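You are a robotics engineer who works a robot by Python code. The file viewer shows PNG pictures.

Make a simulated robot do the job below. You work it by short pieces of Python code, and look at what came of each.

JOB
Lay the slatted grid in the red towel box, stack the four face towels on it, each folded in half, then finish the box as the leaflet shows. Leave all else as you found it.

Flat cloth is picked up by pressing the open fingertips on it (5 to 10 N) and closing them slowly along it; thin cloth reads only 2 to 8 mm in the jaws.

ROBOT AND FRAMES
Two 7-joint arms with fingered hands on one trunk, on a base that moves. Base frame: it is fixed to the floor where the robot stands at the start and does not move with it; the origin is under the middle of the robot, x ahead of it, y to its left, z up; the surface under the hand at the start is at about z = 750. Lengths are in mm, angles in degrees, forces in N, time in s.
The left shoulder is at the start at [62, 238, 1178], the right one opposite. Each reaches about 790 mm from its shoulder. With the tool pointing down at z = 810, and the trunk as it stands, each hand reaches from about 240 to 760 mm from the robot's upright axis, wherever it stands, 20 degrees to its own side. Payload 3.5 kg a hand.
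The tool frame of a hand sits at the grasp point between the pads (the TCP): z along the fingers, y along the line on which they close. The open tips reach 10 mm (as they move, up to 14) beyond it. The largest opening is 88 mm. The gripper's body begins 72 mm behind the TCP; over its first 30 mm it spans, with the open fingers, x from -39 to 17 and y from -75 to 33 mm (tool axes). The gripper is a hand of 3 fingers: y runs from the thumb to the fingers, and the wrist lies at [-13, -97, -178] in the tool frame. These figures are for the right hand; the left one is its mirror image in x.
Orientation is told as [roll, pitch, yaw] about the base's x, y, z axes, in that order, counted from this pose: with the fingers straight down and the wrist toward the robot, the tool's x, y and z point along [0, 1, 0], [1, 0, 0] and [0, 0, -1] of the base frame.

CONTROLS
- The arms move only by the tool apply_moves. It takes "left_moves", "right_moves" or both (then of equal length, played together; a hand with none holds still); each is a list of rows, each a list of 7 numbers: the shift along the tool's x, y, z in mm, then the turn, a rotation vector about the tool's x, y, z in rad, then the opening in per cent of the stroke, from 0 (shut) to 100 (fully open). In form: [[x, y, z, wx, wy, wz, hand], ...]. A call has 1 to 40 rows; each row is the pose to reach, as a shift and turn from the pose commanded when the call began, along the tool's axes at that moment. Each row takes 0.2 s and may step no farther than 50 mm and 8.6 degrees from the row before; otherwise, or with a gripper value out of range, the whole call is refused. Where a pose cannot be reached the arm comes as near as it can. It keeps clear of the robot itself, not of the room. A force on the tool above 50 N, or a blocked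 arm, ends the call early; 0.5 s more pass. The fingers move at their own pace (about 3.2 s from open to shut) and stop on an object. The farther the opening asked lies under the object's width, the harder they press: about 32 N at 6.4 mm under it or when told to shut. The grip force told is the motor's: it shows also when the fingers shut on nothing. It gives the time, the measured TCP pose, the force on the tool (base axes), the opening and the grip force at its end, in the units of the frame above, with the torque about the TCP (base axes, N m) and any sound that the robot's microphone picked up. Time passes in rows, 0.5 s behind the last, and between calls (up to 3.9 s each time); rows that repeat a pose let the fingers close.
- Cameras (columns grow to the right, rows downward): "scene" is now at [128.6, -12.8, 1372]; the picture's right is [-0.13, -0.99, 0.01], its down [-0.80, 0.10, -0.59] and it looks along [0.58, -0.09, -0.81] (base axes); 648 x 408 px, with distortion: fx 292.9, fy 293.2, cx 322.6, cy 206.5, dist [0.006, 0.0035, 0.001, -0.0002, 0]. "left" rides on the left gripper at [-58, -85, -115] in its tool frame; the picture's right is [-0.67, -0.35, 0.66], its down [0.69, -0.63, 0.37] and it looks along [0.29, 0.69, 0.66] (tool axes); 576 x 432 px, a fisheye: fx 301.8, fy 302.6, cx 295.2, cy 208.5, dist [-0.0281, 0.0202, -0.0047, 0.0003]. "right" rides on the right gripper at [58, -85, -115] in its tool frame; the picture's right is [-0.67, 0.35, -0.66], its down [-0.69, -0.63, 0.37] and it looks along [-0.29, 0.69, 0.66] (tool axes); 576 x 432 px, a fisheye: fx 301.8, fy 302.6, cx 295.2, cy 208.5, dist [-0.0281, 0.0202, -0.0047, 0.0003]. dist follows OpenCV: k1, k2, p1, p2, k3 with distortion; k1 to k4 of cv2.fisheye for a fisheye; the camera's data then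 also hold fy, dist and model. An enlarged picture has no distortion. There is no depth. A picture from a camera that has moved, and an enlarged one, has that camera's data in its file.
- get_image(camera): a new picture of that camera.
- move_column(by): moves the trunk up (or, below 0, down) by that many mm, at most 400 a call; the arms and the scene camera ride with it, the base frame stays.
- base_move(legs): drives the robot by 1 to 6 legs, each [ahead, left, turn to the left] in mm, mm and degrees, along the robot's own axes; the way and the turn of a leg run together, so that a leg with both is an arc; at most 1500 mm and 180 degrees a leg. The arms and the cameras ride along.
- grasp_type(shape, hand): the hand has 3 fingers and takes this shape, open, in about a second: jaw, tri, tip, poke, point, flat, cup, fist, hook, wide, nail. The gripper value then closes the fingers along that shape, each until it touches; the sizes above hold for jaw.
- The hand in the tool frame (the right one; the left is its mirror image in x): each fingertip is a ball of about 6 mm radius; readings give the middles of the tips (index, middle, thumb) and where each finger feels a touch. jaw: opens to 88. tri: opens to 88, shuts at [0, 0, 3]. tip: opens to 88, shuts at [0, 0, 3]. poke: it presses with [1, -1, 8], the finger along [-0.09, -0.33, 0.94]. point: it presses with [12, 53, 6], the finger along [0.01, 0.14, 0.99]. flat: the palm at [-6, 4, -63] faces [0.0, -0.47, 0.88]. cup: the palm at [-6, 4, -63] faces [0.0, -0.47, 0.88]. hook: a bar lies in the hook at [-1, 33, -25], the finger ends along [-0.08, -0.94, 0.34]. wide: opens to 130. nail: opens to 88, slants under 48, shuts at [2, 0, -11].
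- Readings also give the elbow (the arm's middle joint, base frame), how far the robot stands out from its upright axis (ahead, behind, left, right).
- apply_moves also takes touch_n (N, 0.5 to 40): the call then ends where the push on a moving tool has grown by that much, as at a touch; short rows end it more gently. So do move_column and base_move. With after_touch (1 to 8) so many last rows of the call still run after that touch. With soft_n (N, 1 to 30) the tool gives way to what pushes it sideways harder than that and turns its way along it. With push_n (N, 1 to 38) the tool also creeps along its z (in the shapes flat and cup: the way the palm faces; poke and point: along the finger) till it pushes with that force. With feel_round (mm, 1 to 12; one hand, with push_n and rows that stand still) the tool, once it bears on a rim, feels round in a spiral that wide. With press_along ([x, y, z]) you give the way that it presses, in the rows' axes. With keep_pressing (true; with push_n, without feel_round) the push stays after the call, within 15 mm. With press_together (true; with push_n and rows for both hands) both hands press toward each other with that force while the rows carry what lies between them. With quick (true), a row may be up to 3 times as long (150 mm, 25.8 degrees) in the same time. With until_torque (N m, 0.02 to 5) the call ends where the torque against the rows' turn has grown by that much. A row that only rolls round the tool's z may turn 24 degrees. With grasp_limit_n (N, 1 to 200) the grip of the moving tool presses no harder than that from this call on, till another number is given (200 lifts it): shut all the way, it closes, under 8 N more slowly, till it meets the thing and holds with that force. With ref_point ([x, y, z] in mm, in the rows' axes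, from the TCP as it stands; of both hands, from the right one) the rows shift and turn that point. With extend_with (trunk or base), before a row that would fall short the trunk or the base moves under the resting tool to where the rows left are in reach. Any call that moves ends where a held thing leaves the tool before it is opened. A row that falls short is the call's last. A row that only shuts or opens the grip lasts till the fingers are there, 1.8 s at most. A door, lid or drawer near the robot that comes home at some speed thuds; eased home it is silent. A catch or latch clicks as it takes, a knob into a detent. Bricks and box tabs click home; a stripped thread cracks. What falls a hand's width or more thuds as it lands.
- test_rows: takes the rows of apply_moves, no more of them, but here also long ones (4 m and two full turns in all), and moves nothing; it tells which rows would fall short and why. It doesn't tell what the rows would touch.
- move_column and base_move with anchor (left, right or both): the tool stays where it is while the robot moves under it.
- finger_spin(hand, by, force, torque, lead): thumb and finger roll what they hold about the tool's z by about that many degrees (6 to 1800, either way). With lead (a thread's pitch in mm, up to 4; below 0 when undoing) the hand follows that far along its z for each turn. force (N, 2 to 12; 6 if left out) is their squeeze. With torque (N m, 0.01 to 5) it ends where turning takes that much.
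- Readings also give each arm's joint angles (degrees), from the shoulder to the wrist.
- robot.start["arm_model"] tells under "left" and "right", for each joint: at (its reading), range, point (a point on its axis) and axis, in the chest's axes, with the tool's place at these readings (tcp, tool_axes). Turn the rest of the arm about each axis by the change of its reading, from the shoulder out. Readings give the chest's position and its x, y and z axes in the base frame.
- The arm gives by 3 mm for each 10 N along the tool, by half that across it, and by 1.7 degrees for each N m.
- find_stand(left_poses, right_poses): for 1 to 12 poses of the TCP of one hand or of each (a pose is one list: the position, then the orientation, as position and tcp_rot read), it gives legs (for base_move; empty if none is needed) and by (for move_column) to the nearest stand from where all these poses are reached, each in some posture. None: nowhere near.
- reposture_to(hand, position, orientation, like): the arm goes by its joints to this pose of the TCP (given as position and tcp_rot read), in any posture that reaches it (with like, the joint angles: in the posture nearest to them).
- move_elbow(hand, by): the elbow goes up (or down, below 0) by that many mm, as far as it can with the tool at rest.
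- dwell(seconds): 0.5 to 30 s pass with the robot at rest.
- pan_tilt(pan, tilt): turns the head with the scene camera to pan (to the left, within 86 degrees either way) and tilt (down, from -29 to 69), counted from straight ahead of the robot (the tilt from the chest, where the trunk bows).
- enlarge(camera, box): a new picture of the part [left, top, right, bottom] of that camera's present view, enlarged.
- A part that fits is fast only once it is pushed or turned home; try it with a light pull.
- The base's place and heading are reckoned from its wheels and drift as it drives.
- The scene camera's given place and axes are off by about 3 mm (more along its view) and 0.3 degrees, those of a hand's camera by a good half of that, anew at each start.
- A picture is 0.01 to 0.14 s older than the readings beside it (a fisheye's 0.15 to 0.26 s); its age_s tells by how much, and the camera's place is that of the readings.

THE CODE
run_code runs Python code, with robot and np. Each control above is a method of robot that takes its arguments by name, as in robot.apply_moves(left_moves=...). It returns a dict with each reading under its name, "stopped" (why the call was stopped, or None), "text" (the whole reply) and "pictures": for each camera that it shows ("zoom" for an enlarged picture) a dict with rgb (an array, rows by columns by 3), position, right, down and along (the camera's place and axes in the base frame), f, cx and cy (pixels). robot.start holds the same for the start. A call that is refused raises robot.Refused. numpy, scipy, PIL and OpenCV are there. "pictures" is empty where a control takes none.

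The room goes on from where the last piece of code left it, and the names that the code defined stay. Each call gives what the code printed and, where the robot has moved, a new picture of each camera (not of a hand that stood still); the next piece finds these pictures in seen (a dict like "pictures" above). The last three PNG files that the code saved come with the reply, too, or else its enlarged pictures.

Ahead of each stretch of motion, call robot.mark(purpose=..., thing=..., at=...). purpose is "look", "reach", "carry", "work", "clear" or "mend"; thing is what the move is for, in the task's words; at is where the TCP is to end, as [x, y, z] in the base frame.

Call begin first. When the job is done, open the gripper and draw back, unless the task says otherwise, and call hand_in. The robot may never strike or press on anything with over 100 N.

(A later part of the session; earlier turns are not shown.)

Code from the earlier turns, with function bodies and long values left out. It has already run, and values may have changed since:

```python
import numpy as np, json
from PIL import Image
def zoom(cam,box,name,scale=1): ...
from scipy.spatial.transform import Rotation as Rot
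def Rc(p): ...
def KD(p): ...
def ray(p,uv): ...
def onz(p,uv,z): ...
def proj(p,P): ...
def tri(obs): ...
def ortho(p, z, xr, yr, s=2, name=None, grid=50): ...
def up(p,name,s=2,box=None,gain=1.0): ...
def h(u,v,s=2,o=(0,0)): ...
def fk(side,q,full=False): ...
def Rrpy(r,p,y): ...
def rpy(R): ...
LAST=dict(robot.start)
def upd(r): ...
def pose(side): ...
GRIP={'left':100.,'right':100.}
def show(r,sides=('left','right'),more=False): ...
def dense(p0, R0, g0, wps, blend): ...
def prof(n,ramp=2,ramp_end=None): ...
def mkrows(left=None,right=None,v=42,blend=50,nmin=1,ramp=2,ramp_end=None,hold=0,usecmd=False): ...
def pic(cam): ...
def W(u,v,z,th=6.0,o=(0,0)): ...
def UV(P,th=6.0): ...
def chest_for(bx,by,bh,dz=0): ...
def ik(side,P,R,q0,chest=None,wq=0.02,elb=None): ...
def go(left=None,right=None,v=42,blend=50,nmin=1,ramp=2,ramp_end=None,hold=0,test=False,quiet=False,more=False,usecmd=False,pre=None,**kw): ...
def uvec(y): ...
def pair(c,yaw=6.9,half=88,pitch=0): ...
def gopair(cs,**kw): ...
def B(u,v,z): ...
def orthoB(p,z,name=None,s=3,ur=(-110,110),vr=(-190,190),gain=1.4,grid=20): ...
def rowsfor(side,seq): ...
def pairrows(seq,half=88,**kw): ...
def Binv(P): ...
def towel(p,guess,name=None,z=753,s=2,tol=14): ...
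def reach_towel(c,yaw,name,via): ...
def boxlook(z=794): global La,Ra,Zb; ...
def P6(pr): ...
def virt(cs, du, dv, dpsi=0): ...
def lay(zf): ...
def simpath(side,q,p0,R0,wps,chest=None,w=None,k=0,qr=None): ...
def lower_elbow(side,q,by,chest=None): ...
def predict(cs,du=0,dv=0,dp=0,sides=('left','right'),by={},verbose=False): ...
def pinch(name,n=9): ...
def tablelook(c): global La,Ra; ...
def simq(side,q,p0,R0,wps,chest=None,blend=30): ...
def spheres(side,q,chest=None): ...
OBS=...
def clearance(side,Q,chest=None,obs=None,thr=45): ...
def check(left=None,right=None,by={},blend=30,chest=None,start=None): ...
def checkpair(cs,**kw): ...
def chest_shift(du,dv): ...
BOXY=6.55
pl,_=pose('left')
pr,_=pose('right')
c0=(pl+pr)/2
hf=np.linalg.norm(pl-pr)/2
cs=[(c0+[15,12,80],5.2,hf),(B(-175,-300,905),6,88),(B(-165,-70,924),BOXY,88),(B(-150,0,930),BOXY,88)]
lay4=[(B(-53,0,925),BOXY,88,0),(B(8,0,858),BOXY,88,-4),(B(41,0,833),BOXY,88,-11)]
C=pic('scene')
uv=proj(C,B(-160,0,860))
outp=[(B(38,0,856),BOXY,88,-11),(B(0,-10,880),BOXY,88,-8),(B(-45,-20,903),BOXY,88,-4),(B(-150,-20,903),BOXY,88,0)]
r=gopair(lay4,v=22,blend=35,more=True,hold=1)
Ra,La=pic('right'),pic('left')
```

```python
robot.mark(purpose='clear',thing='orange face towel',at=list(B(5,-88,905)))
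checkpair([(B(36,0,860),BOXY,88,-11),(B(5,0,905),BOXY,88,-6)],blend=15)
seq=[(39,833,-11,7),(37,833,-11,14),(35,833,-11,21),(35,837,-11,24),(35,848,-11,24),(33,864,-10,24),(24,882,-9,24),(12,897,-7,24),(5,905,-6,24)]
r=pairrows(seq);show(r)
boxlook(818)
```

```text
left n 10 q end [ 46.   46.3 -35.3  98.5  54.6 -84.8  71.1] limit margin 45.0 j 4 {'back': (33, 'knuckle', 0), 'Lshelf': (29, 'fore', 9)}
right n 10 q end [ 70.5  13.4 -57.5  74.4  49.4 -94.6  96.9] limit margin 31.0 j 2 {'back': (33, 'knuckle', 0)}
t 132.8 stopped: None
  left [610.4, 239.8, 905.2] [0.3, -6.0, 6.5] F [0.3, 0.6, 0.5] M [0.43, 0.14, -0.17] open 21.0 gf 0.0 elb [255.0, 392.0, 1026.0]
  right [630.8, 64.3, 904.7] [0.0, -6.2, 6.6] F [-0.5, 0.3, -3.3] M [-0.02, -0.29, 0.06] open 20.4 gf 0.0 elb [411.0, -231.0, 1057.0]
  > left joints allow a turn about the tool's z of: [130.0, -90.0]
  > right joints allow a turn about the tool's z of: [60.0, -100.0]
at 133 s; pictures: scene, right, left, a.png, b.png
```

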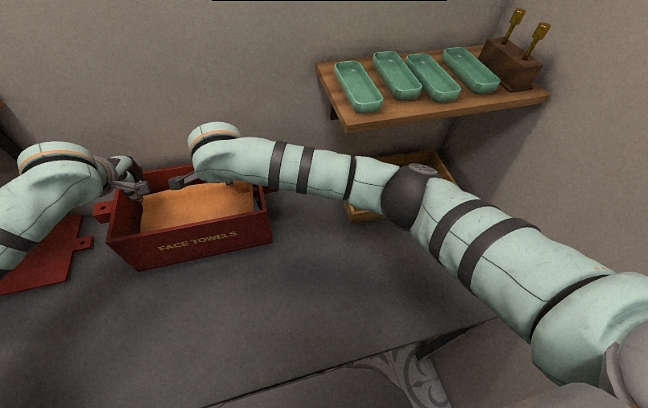

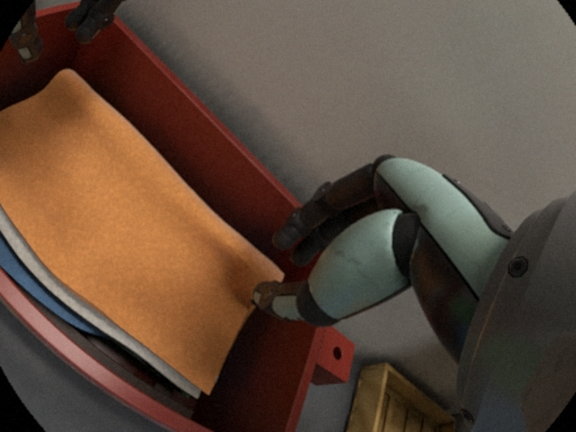

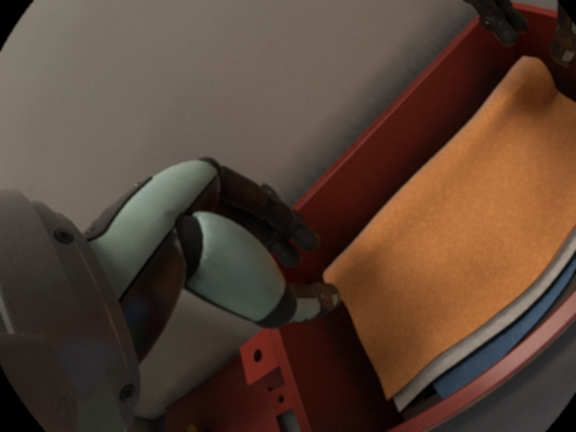

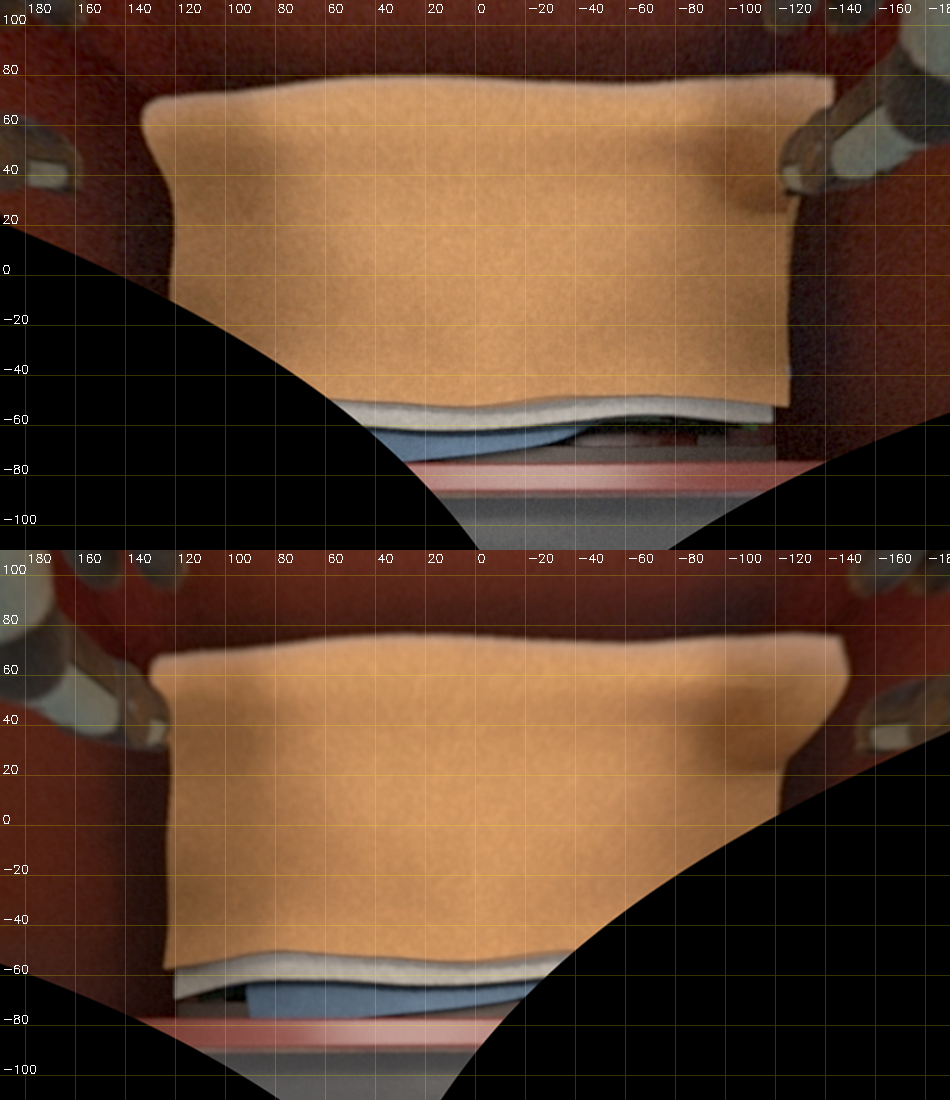

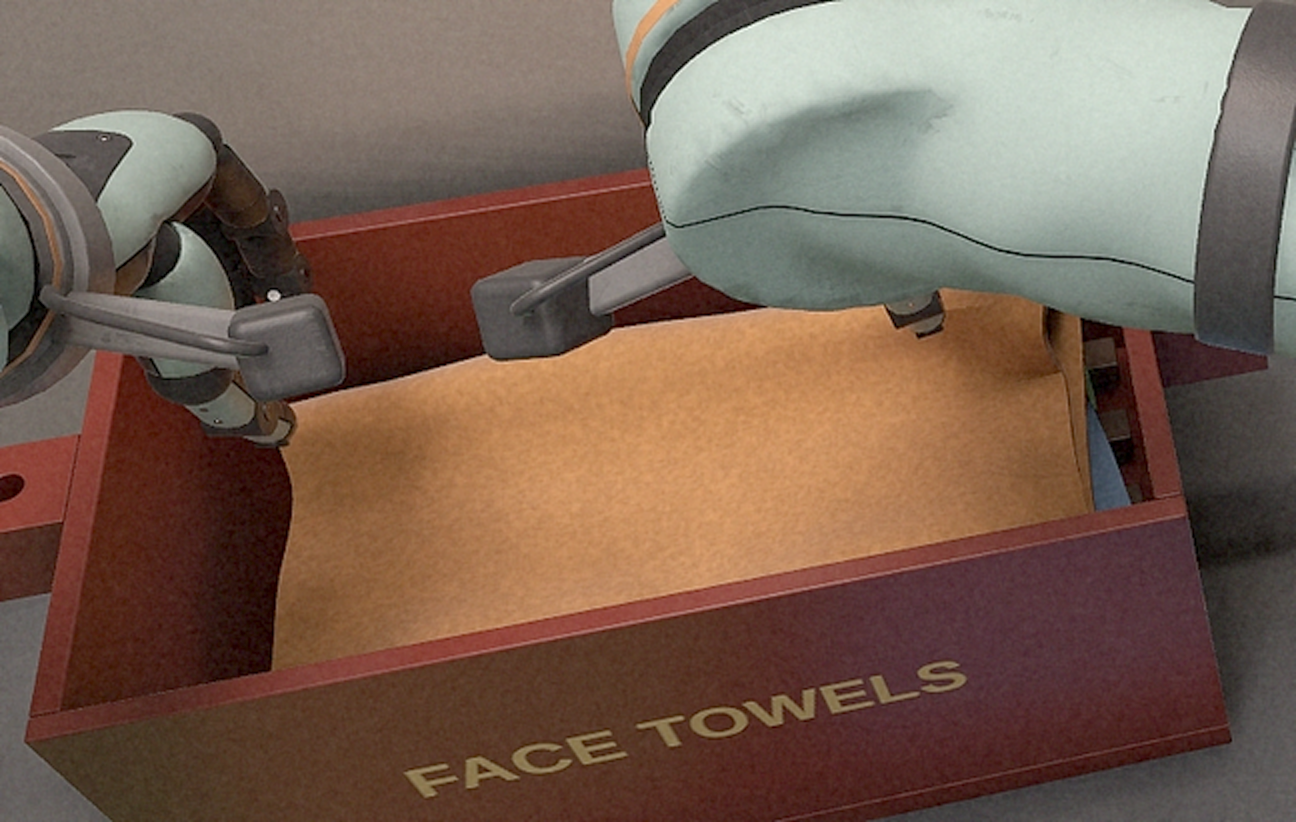

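```python
X=tri([(Ra,(283,276)),(La,(528,57))]);print(Binv(X[0]),X[1])
X=tri([(Ra,(66,69)),(La,(324,273))]);print(Binv(X[0]),X[1])
z1=zoom('right',[120,250,320,432],'a.png',1.5);up(z1,'a.png',1.5,gain=1.6)
z2=zoom('left',[300,250,520,432],'b.png',1.5);up(z2,'b.png',1.5,gain=1.6)
z3=zoom('scene',[215,170,275,225],'c.png',1.5);up(z3,'c.png',1.5,gain=1.5)
```

```text
[  56.9 -130.9  836. ] [2.4, 2.4]
[ 52.3 118.6 833.8] [0.2, 0.2]
at 133 s; pictures: a.png, b.png, c.png
```

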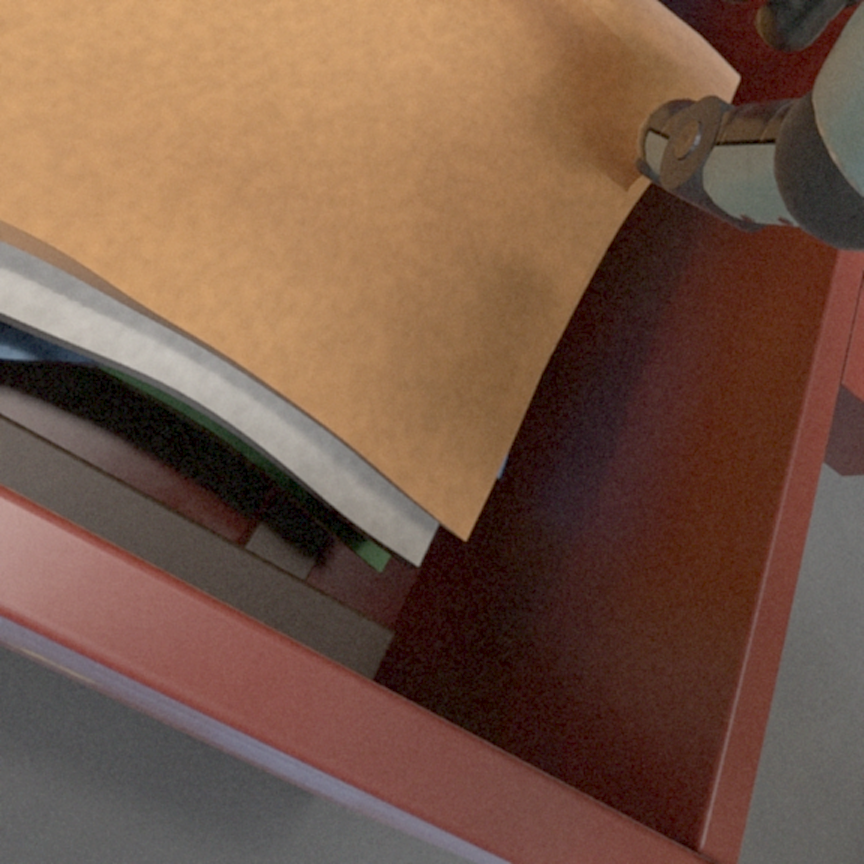

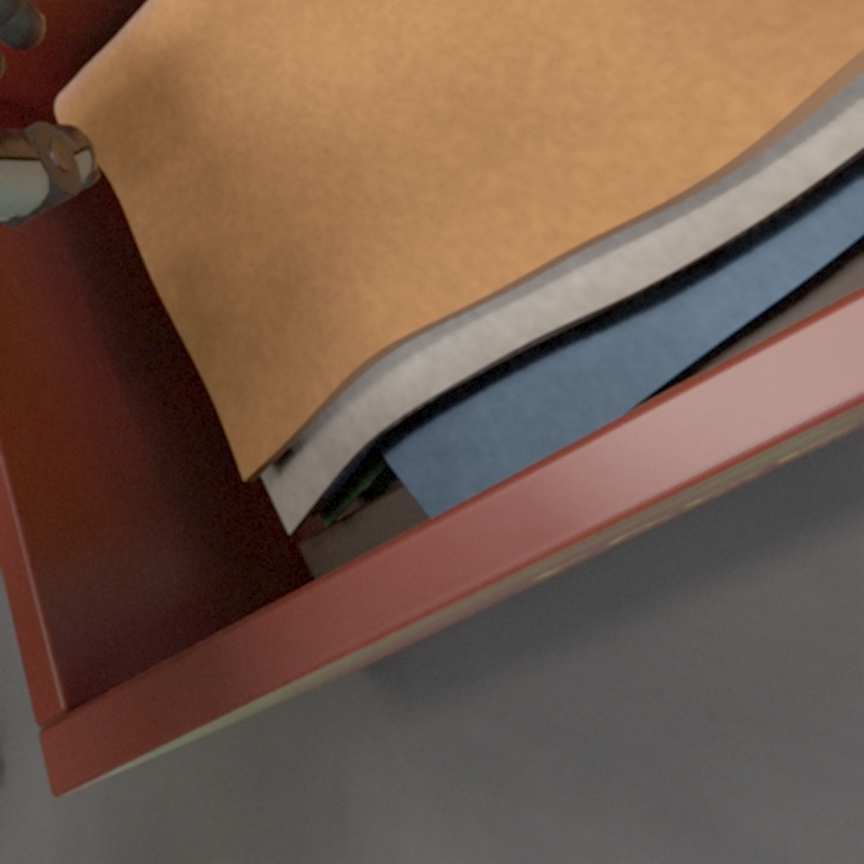

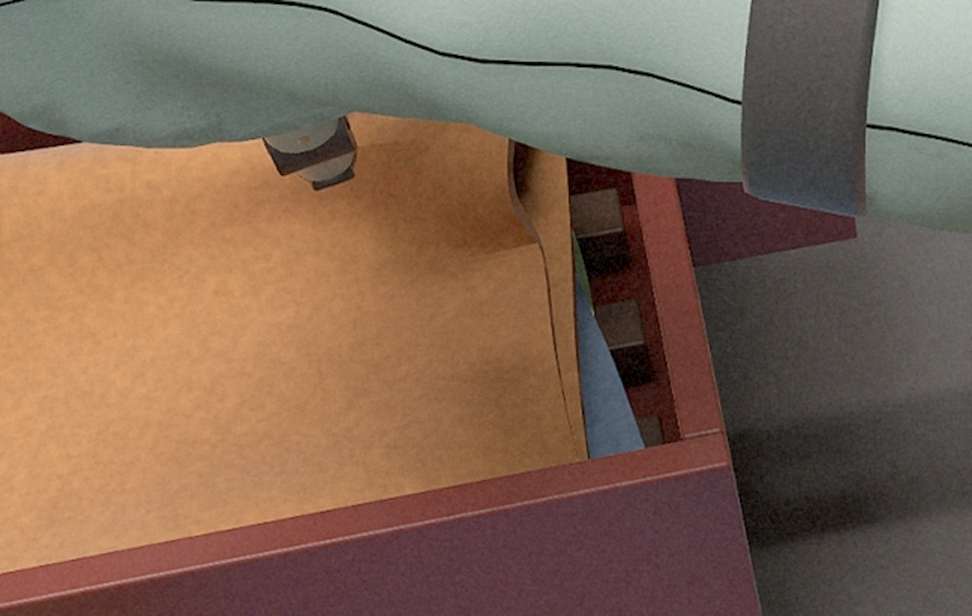

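```python
Zd=zoom('scene',[320,30,450,125],'a.png',2)
Zd2=zoom('scene',[425,0,560,110],'b.png',2)
C=pic('scene')
Zall=zoom('scene',[310,0,560,140],'c.png',1)
Image.fromarray(orthoB(Zall,1099,s=3,ur=(-110,110),vr=(-700,-280),gain=1.2)).save('c.png')
```

```text
at 133 s; pictures: a.png, b.png, c.png
```

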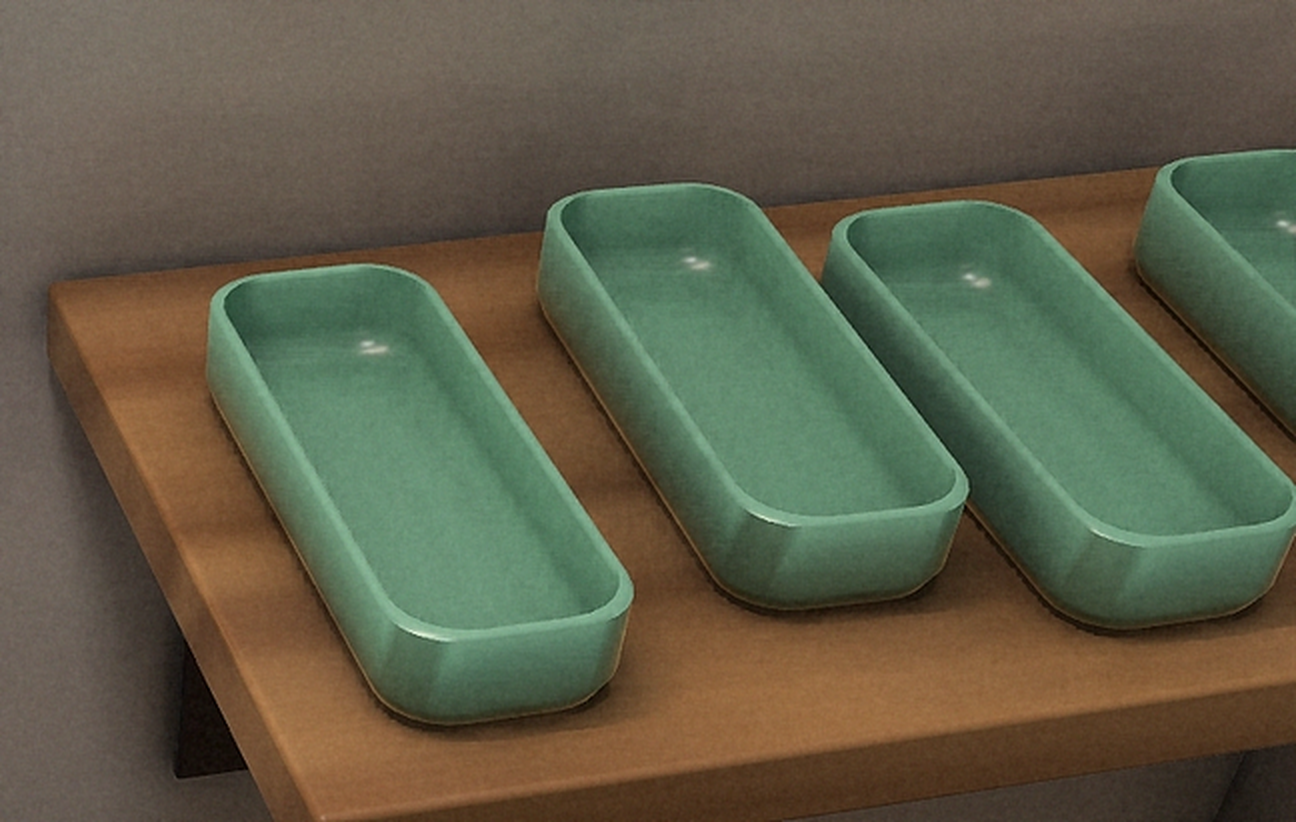

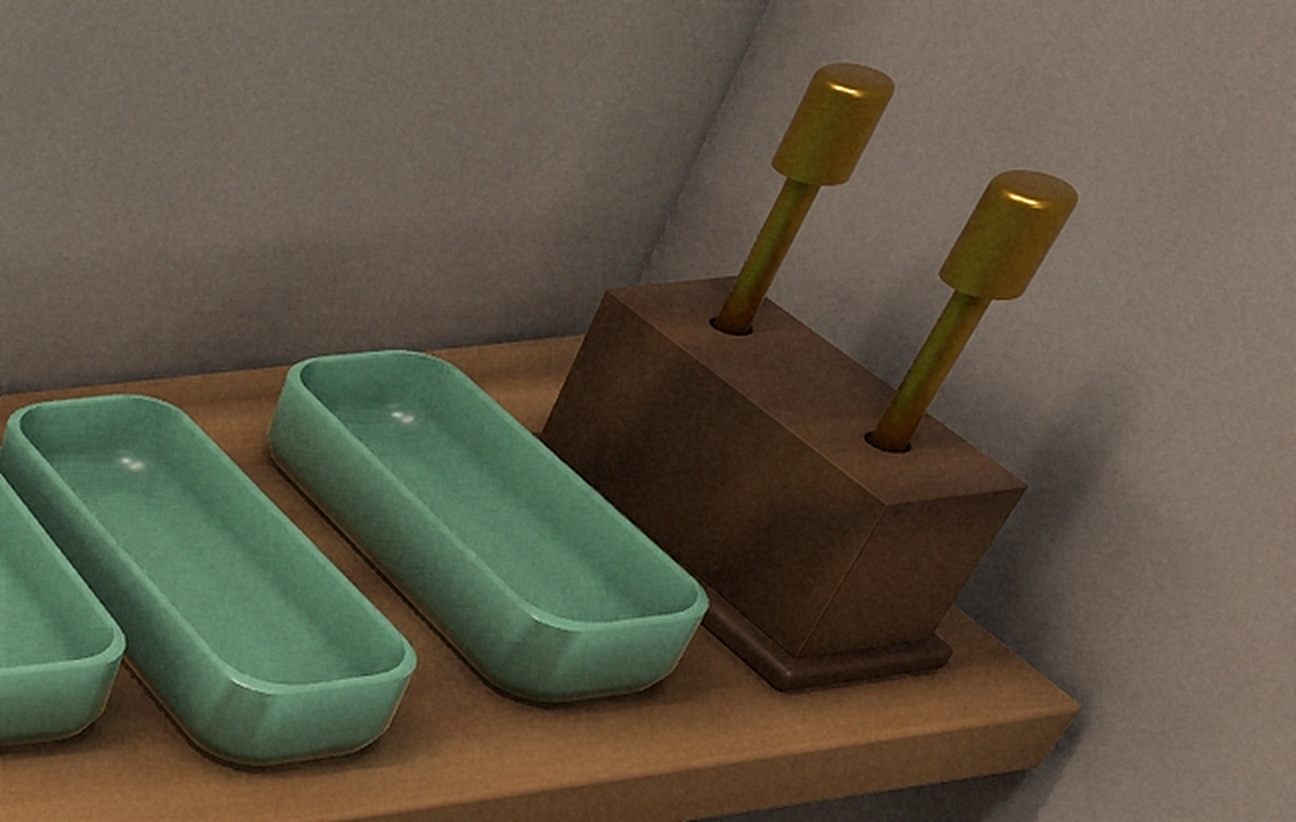

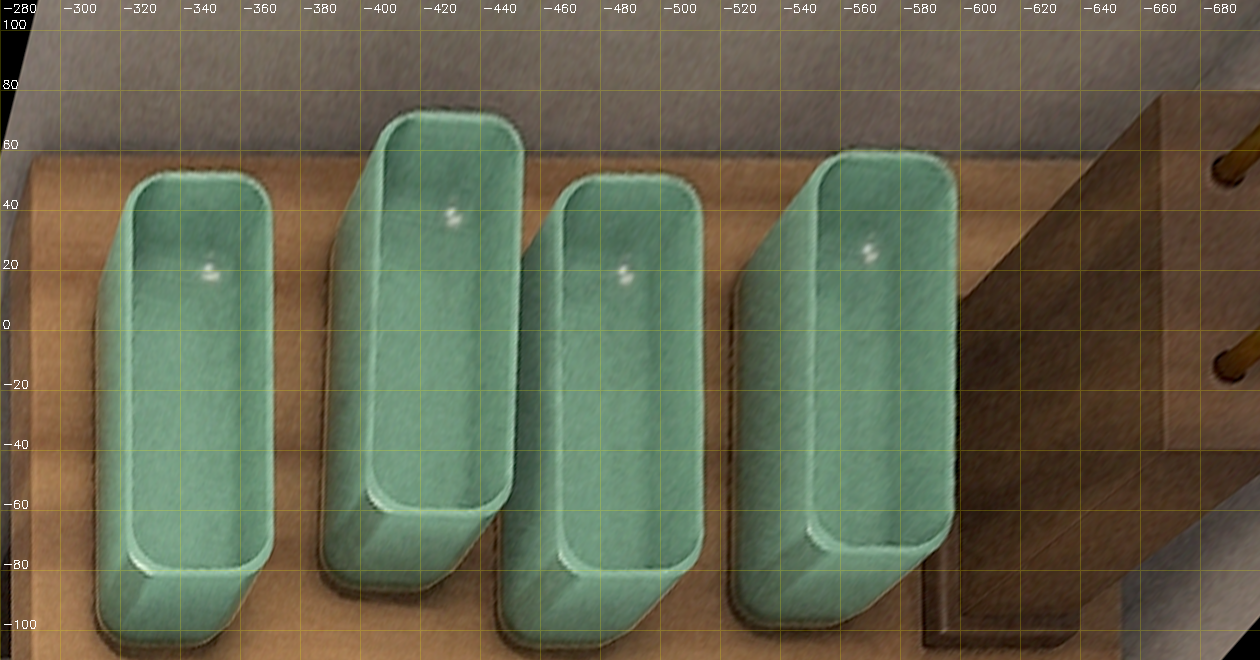

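```python
tc=np.array([onz(C,q,797) for q in [(347.5,207),(463,190.5),(334,162),(431,151)]]);print(Binv(tc),Binv(tc.mean(0)))
def RB(yaw=0,pitch=0,roll=0):
    # yaw from the box's axes; pitch about the tool's x (below 0: fingers point ahead); roll about the tool's y
    return Rrpy(0,pitch,BOXY+yaw)@Rot.from_euler('y',roll,degrees=True).as_matrix()
Tg=B(-79,-490,777);Rt=RB(-2.5,-24)
pre=Tg-Rt[:,2]*42+[0,0,6]
wr=[(B(-130,-140,905),RB(0,-14),35),(B(-135,-400,870),Rt,35),(pre,Rt,35)]
wl=[(B(-130,110,903),RB(0,-4),24),(B(-215,215,840),RB(-10,0),40)]
qs=check(wl,wr)
st={'right':(qs['right'],pre,Rt)}
check(right=[(Tg,),(Tg+[0,0,30],),(B(-95,-440,915),RB(0,-24)),(B(-95,-200,925),),(B(-83.5,0,925),),(B(-83.5,0,900),)],start=st)
go(wl,wr,test=True)
```

```text
[[ -63.1 -344.3  797. ]
 [ -84.4 -654.1  797. ]
 [  93.8 -356.3  797. ]
 [  71.4 -643.6  797. ]] [   4.4 -499.6  797. ]
left n 30 q end [ -4.2  80.6 -17.8 128.1  51.7 -52.   59. ] limit margin 13.0 j 4 {'Lshelf': (29, 'fore', 0)}
right n 52 q end [ 33.7  78.3 -66.2 112.1  -4.3 -50.1 120.8] limit margin 12.0 j 4 {'Rwall': (-31, 'elbow', 51)}
right n 64 q end [  67.7    1.9  -71.3   83.    32.4 -110.7  123.3] limit margin 14.0 j 4 {'Rwall': (-34, 'elbow', 16)}
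14 rows: every row is in reach
left fingertips at the last pose, as now bent (base frame): [[394.0, 334.0, 837.0], [395.0, 348.0, 837.0], [360.0, 341.0, 837.0]]
right fingertips at the last pose, as now bent (base frame): [[591.0, -339.0, 825.0], [592.0, -353.0, 825.0], [561.0, -347.0, 811.0]]
at 133 s; pictures: scene
```

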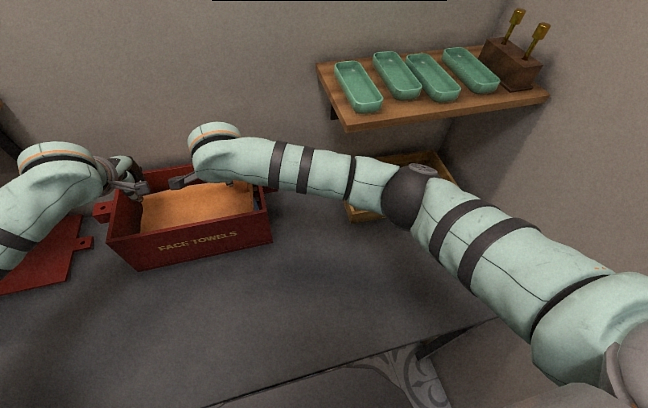

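```python
wl=[(B(-130,88,903),RB(0,-4),24),(B(-215,100,850),RB(-10,0),40)]
wr=[(B(-120,-130,905),RB(0,-14),35),(B(-140,-250,885),RB(-1,-20),35)]
qs=check(wl,wr)
ch=chest_shift(0,120);a,l=uvec(LAST['robot x, y, heading'][2])
st={'right':(qs['right'],wr[-1][0]+120*l,wr[-1][1])}
check(right=[(B(-135,-400,860),Rt),(pre,Rt),(Tg,),(Tg+[0,0,30],),(B(-95,-440,915),RB(0,-24)),(B(-95,-200,925),),(B(-83.5,0,925),),(B(-83.5,0,900),)],start=st,chest=ch)
print(clearance('left',[qs['left']],chest=ch))
robot.mark(purpose='reach',thing='wooden tray',at=list(Tg))
r=go(wl,wr,v=40)
r=upd(robot.base_move(legs=[[0,120,0]]));show(r);print(r['robot x, y, heading'],r['stands out'])
C=pic('scene');uv=proj(C,B(0,0,860));Zb=zoom('scene',[int(uv[0]-100),int(uv[1]-60),int(uv[0]+100),int(uv[1]+60)],'b.png',2);orthoB(Zb,878,'b.png')
uv=proj(C,B(0,-495,790));Zt=zoom('scene',[int(uv[0]-85),int(uv[1]-55),int(uv[0]+85),int(uv[1]+55)],'a.png',2);orthoB(Zt,797,'a.png',vr=(-680,-310))
```

```text
left n 25 q end [ 14.4  63.5 -33.2 137.4  49.4 -84.   78.3] limit margin 7.0 j 4 {'Lshelf': (29, 'fore', 0)}
right n 26 q end [  45.    45.8  -64.9  129.6   31.5 -108.9  118.5] limit margin 14.0 j 4 {}
right n 101 q end [  62.5   24.3  -72.6  106.8   35.1 -112.1  125. ] limit margin 11.0 j 4 {}
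{}
t 135.6 stopped: None
  left [390.8, 224.8, 850.0] [-0.1, 0.0, -3.4] F [1.7, -0.8, -0.9] M [0.39, 0.2, 0.03] open 34.0 gf 0.1 elb [105.0, 460.0, 1030.0]
  right [504.6, -113.1, 885.3] [-0.1, -19.9, 5.6] F [-0.5, 2.0, -3.2] M [-0.16, -0.21, 0.03] open 28.4 gf 0.1 elb [340.0, -428.0, 1008.0]
  > left joints allow a turn about the tool's z of: [300.0, -80.0]
  > right joints allow a turn about the tool's z of: [70.0, -220.0]
t 137.4 stopped: None
  left [376.5, 346.9, 849.9] [-0.1, 0.0, -3.3] F [0.7, -0.4, -1.6] M [0.14, 0.02, -0.02] open 34.0 gf 0.1 elb [90.0, 581.0, 1030.0]
  right [491.3, 9.3, 885.2] [-0.1, -19.9, 5.7] F [0.1, -0.2, -3.9] M [0.04, -0.36, 0.09] open 28.4 gf 0.1 elb [327.0, -305.0, 1008.0]
[40.3, 69.9, 6.6] [490.0, 260.0, 570.0, 470.0]
at 137 s; pictures: scene, right, left, b.png, a.png
```

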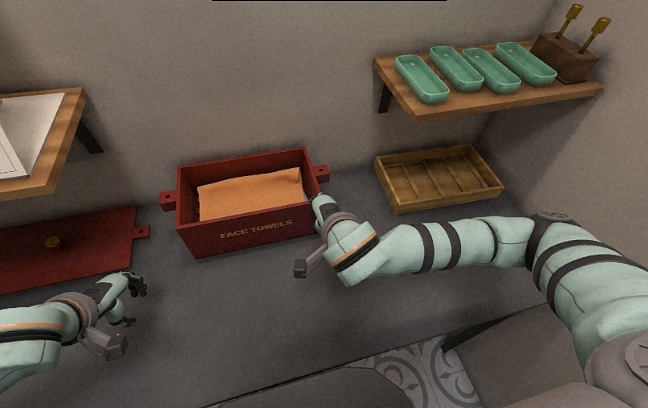

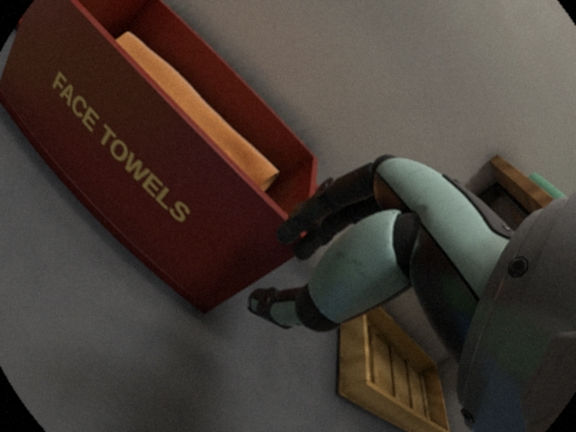

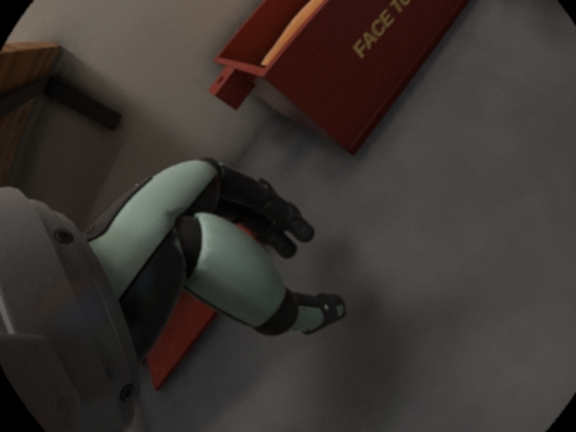

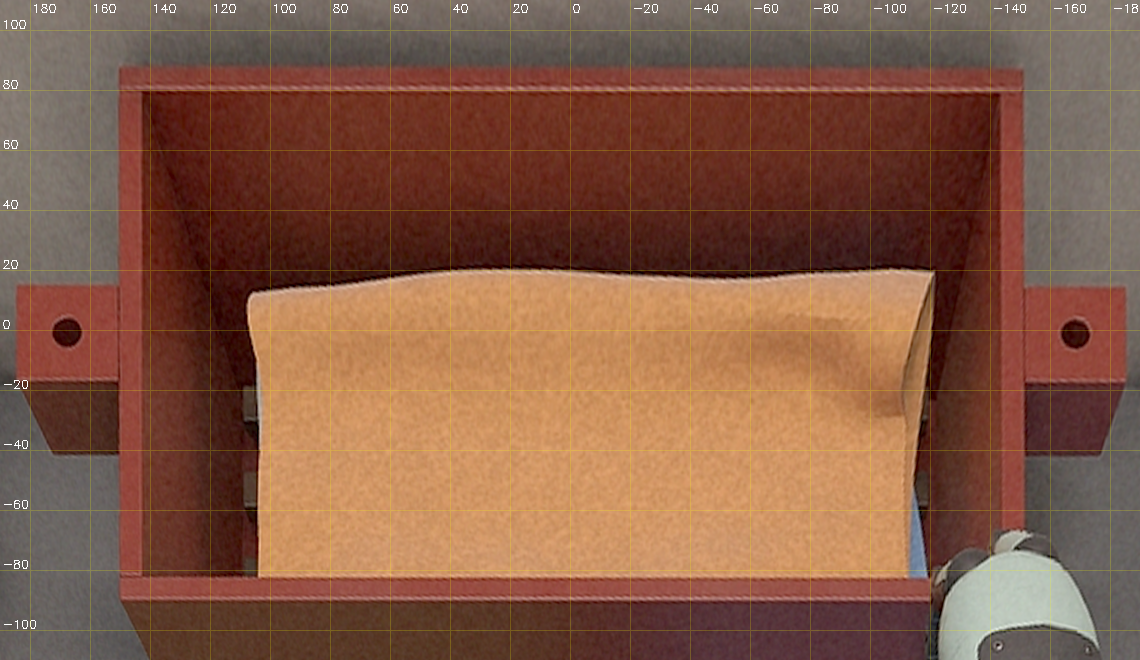

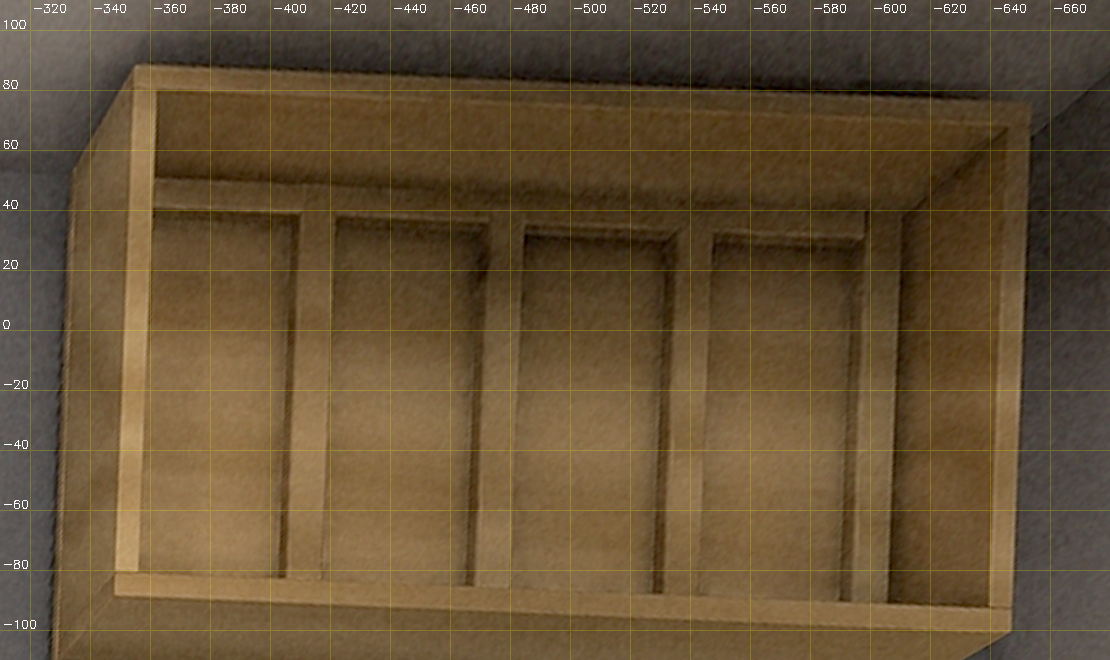

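```python
BOXC=B(-1,0,0)[:2]
Tg=B(-89.6,-497.6,778);Rt=RB(-2.3,-24)
pre=Tg-Rt[:,2]*36+[0,0,2]
wr=[(B(-135,-400,860),Rt,38),(pre,Rt,38)]
check(right=wr);go(right=wr,test=True)
r=go(right=wr,v=38,more=True)
Ra=pic('right');orthoB(Ra,797,'a.png',vr=(-680,-310),ur=(-130,100));up(Ra,'b.png',2,gain=1.5)
print(Binv(pose('right')[0]))
```

```text
right n 40 q end [ 23.9  85.7 -60.1  95.7 -35.2 -25.6 140.9] limit margin 11.0 j 4 {}
12 rows: every row is in reach
right fingertips at the last pose, as now bent (base frame): [[588.0, -348.0, 818.0], [589.0, -362.0, 819.0], [549.0, -356.0, 801.0]]
t 141.2 stopped: None
  right [568.1, -354.4, 813.1] [0.1, -24.0, 4.1] F [-1.5, 1.9, -0.7] M [-0.14, -0.06, -0.17] open 31.2 gf 0.0 elb [209.0, -446.0, 1135.0]
    q [23.5, 86.1, -59.6, 96.9, -33.5, -26.3, 139.6] tips [[4.7, 21.7, 4.2], [-9.3, 21.8, 3.0], [0.2, -23.8, 3.3]]
  > right joints allow a turn about the tool's z of: [200.0, -10.0]
[-104.  -497.   813.1]
at 141 s; pictures: scene, right, a.png, b.png
```

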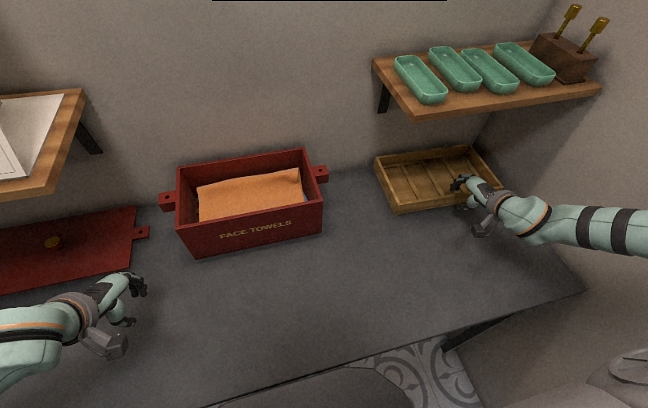

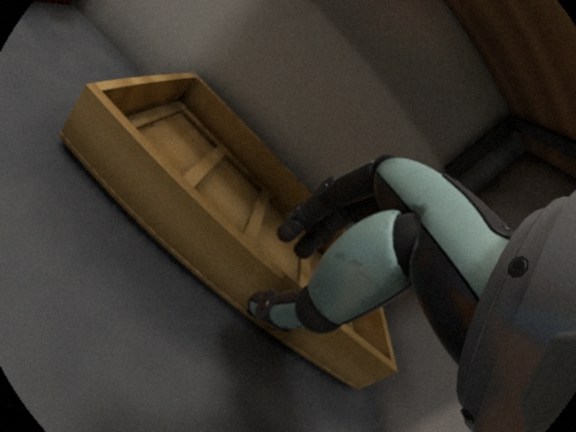

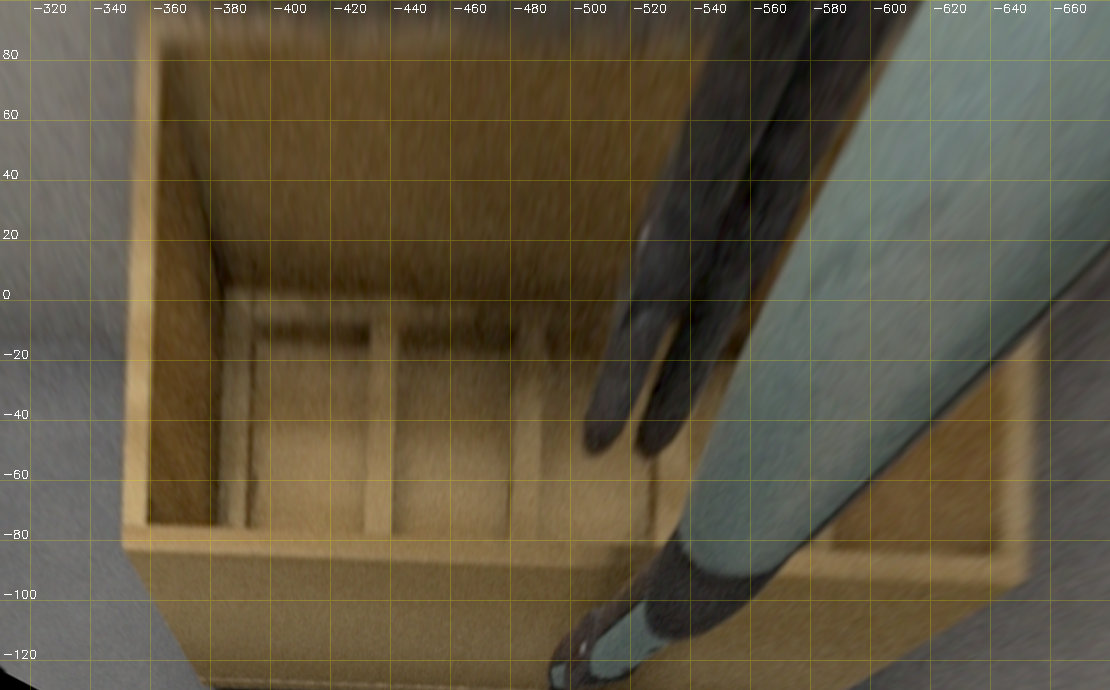

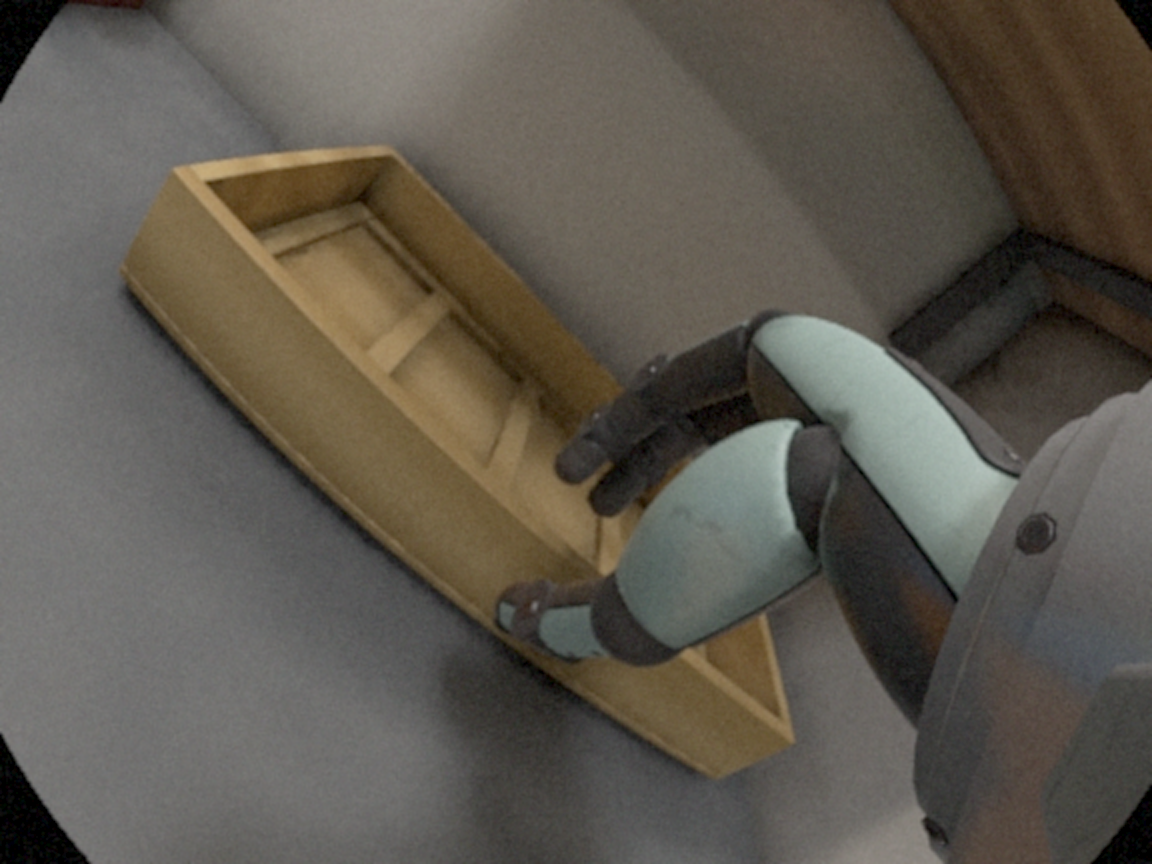

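```python
def Bpix(p,u,v,z): return proj(p,B(u,v,z))
for a_,b_ in(((-82.5,-351),(-87,-348)),((-94,-651.5),(-99.5,-647))):
    X=tri([(Ra,Bpix(Ra,*a_,797)),(Zt,Bpix(Zt,*b_,797))]);print(Binv(X[0]),X[1])
z1=zoom('right',[40,60,170,200],'a.png',1.5);up(z1,'a.png',1.5,gain=1.8)
z2=zoom('right',[300,300,420,410],'b.png',1.5);up(z2,'b.png',1.5,gain=1.8)
print(Binv(Ra['position']))
```

```text
[ -84.1 -350.3  795.8] [2.1, 2.1]
[-101.1 -642.   801. ] [1.1, 1.1]
[-225.5 -434.4  883.4]
at 141 s; pictures: a.png, b.png
```

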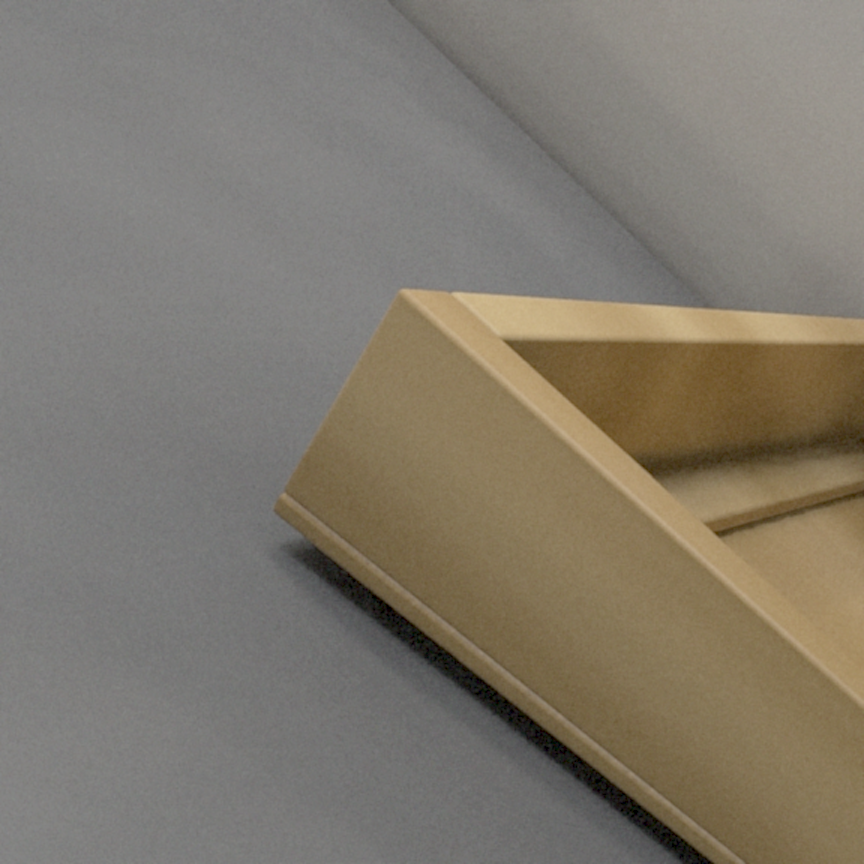

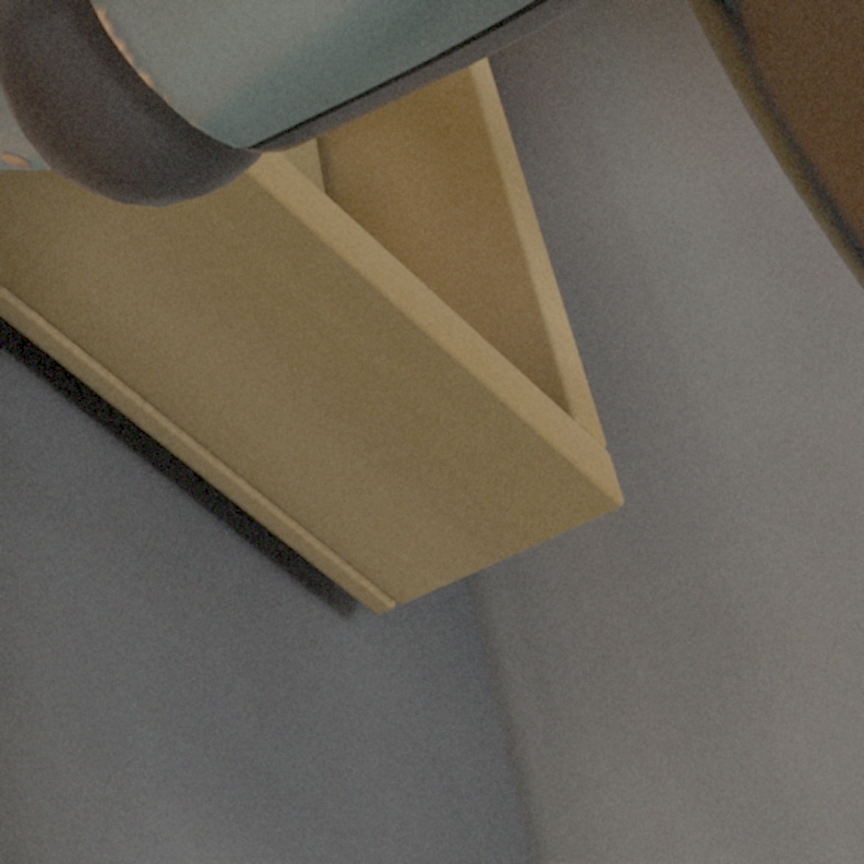

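```python
for z in (797,798,799,800,801):
    A=onz(z1,h(403,290,1.5),z);Bc=onz(z2,h(624,503,1.5),z)
    def zbot(p,uv,P):
        d=ray(p,uv);t=(P[:2]-p['position'][:2])@d[:2]/(d[:2]@d[:2]);return (p['position']+t*d)[2]
    print(z,Binv(A),Binv(Bc),np.linalg.norm(A-Bc).round(1),zbot(z1,h(274,511,1.5),A).round(1),zbot(z2,h(382,613,1.5),Bc).round(1), Binv(onz(z1,h(455,294,1.5),z)))
```

```text
797 [ -82.2 -351.   797. ] [ -93.5 -652.3  797. ] 301.5 755.6 756.4 [ -74.  -351.4  797. ]
798 [ -83.8 -352.   798. ] [ -95.1 -649.8  798. ] 298.0 757.1 757.9 [ -75.8 -352.4  798. ]
799 [ -85.5 -352.9  799. ] [ -96.6 -647.3  799. ] 294.5 758.6 759.3 [ -77.6 -353.3  799. ]
800 [ -87.2 -353.9  800. ] [ -98.1 -644.7  800. ] 291.0 760.1 760.8 [ -79.3 -354.3  800. ]
801 [ -88.8 -354.9  801. ] [ -99.6 -642.2  801. ] 287.6 761.5 762.3 [ -81.1 -355.2  801. ]
at 141 s; pictures: none, as the robot has not moved
```

```python
Rt=RB(-2.15,-24);Tg=B(-87.2,-500.5,779)
r=go(right=[(B(-89,-500,806),Rt,38),(Tg,Rt,38)],v=16,blend=12,ramp=1,more=True)
if r['stopped'] is None:
    r=upd(robot.apply_moves(right_moves=[[0,0,0,0,0,0,g] for g in (28,18,8,0,0)]));GRIP['right']=0;show(r,['right'],True)
Rg=pic('right');up(Rg,'a.png',2,gain=1.5)
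```

```text
t 142.4 stopped: None
  right [584.3, -356.0, 779.2] [0.1, -24.0, 4.2] F [0.3, 0.5, -2.1] M [-0.01, -0.12, 0.2] open 31.2 gf 0.1 elb [218.0, -436.0, 1097.0]
    q [23.1, 78.3, -57.5, 87.7, -39.8, -22.5, 139.8] tips [[4.7, 21.7, 4.2], [-9.3, 21.8, 3.0], [0.2, -23.8, 3.3]]
  > right joints allow a turn about the tool's z of: [190.0, 0.0]
t 144.3 stopped: None
  right [584.5, -356.1, 779.3] [0.1, -23.9, 4.7] F [-1.2, -0.4, -2.8] M [0.03, -0.23, 0.13] open 9.6 gf 31.7 elb [217.0, -436.0, 1097.0]
    q [22.9, 78.3, -57.1, 87.4, -41.0, -21.6, 140.2] tips [[5.0, 9.3, 2.0], [-8.5, 9.9, 1.6], [1.9, -4.3, 0.2]]
  > right_touch: [[5.4, 6.8, 1.0], [-9.4, 6.9, 1.3], [1.1, -1.9, 0.9]]
  > right joints allow a turn about the tool's z of: [190.0, 0.0]
at 144 s; pictures: scene, right, a.png
```

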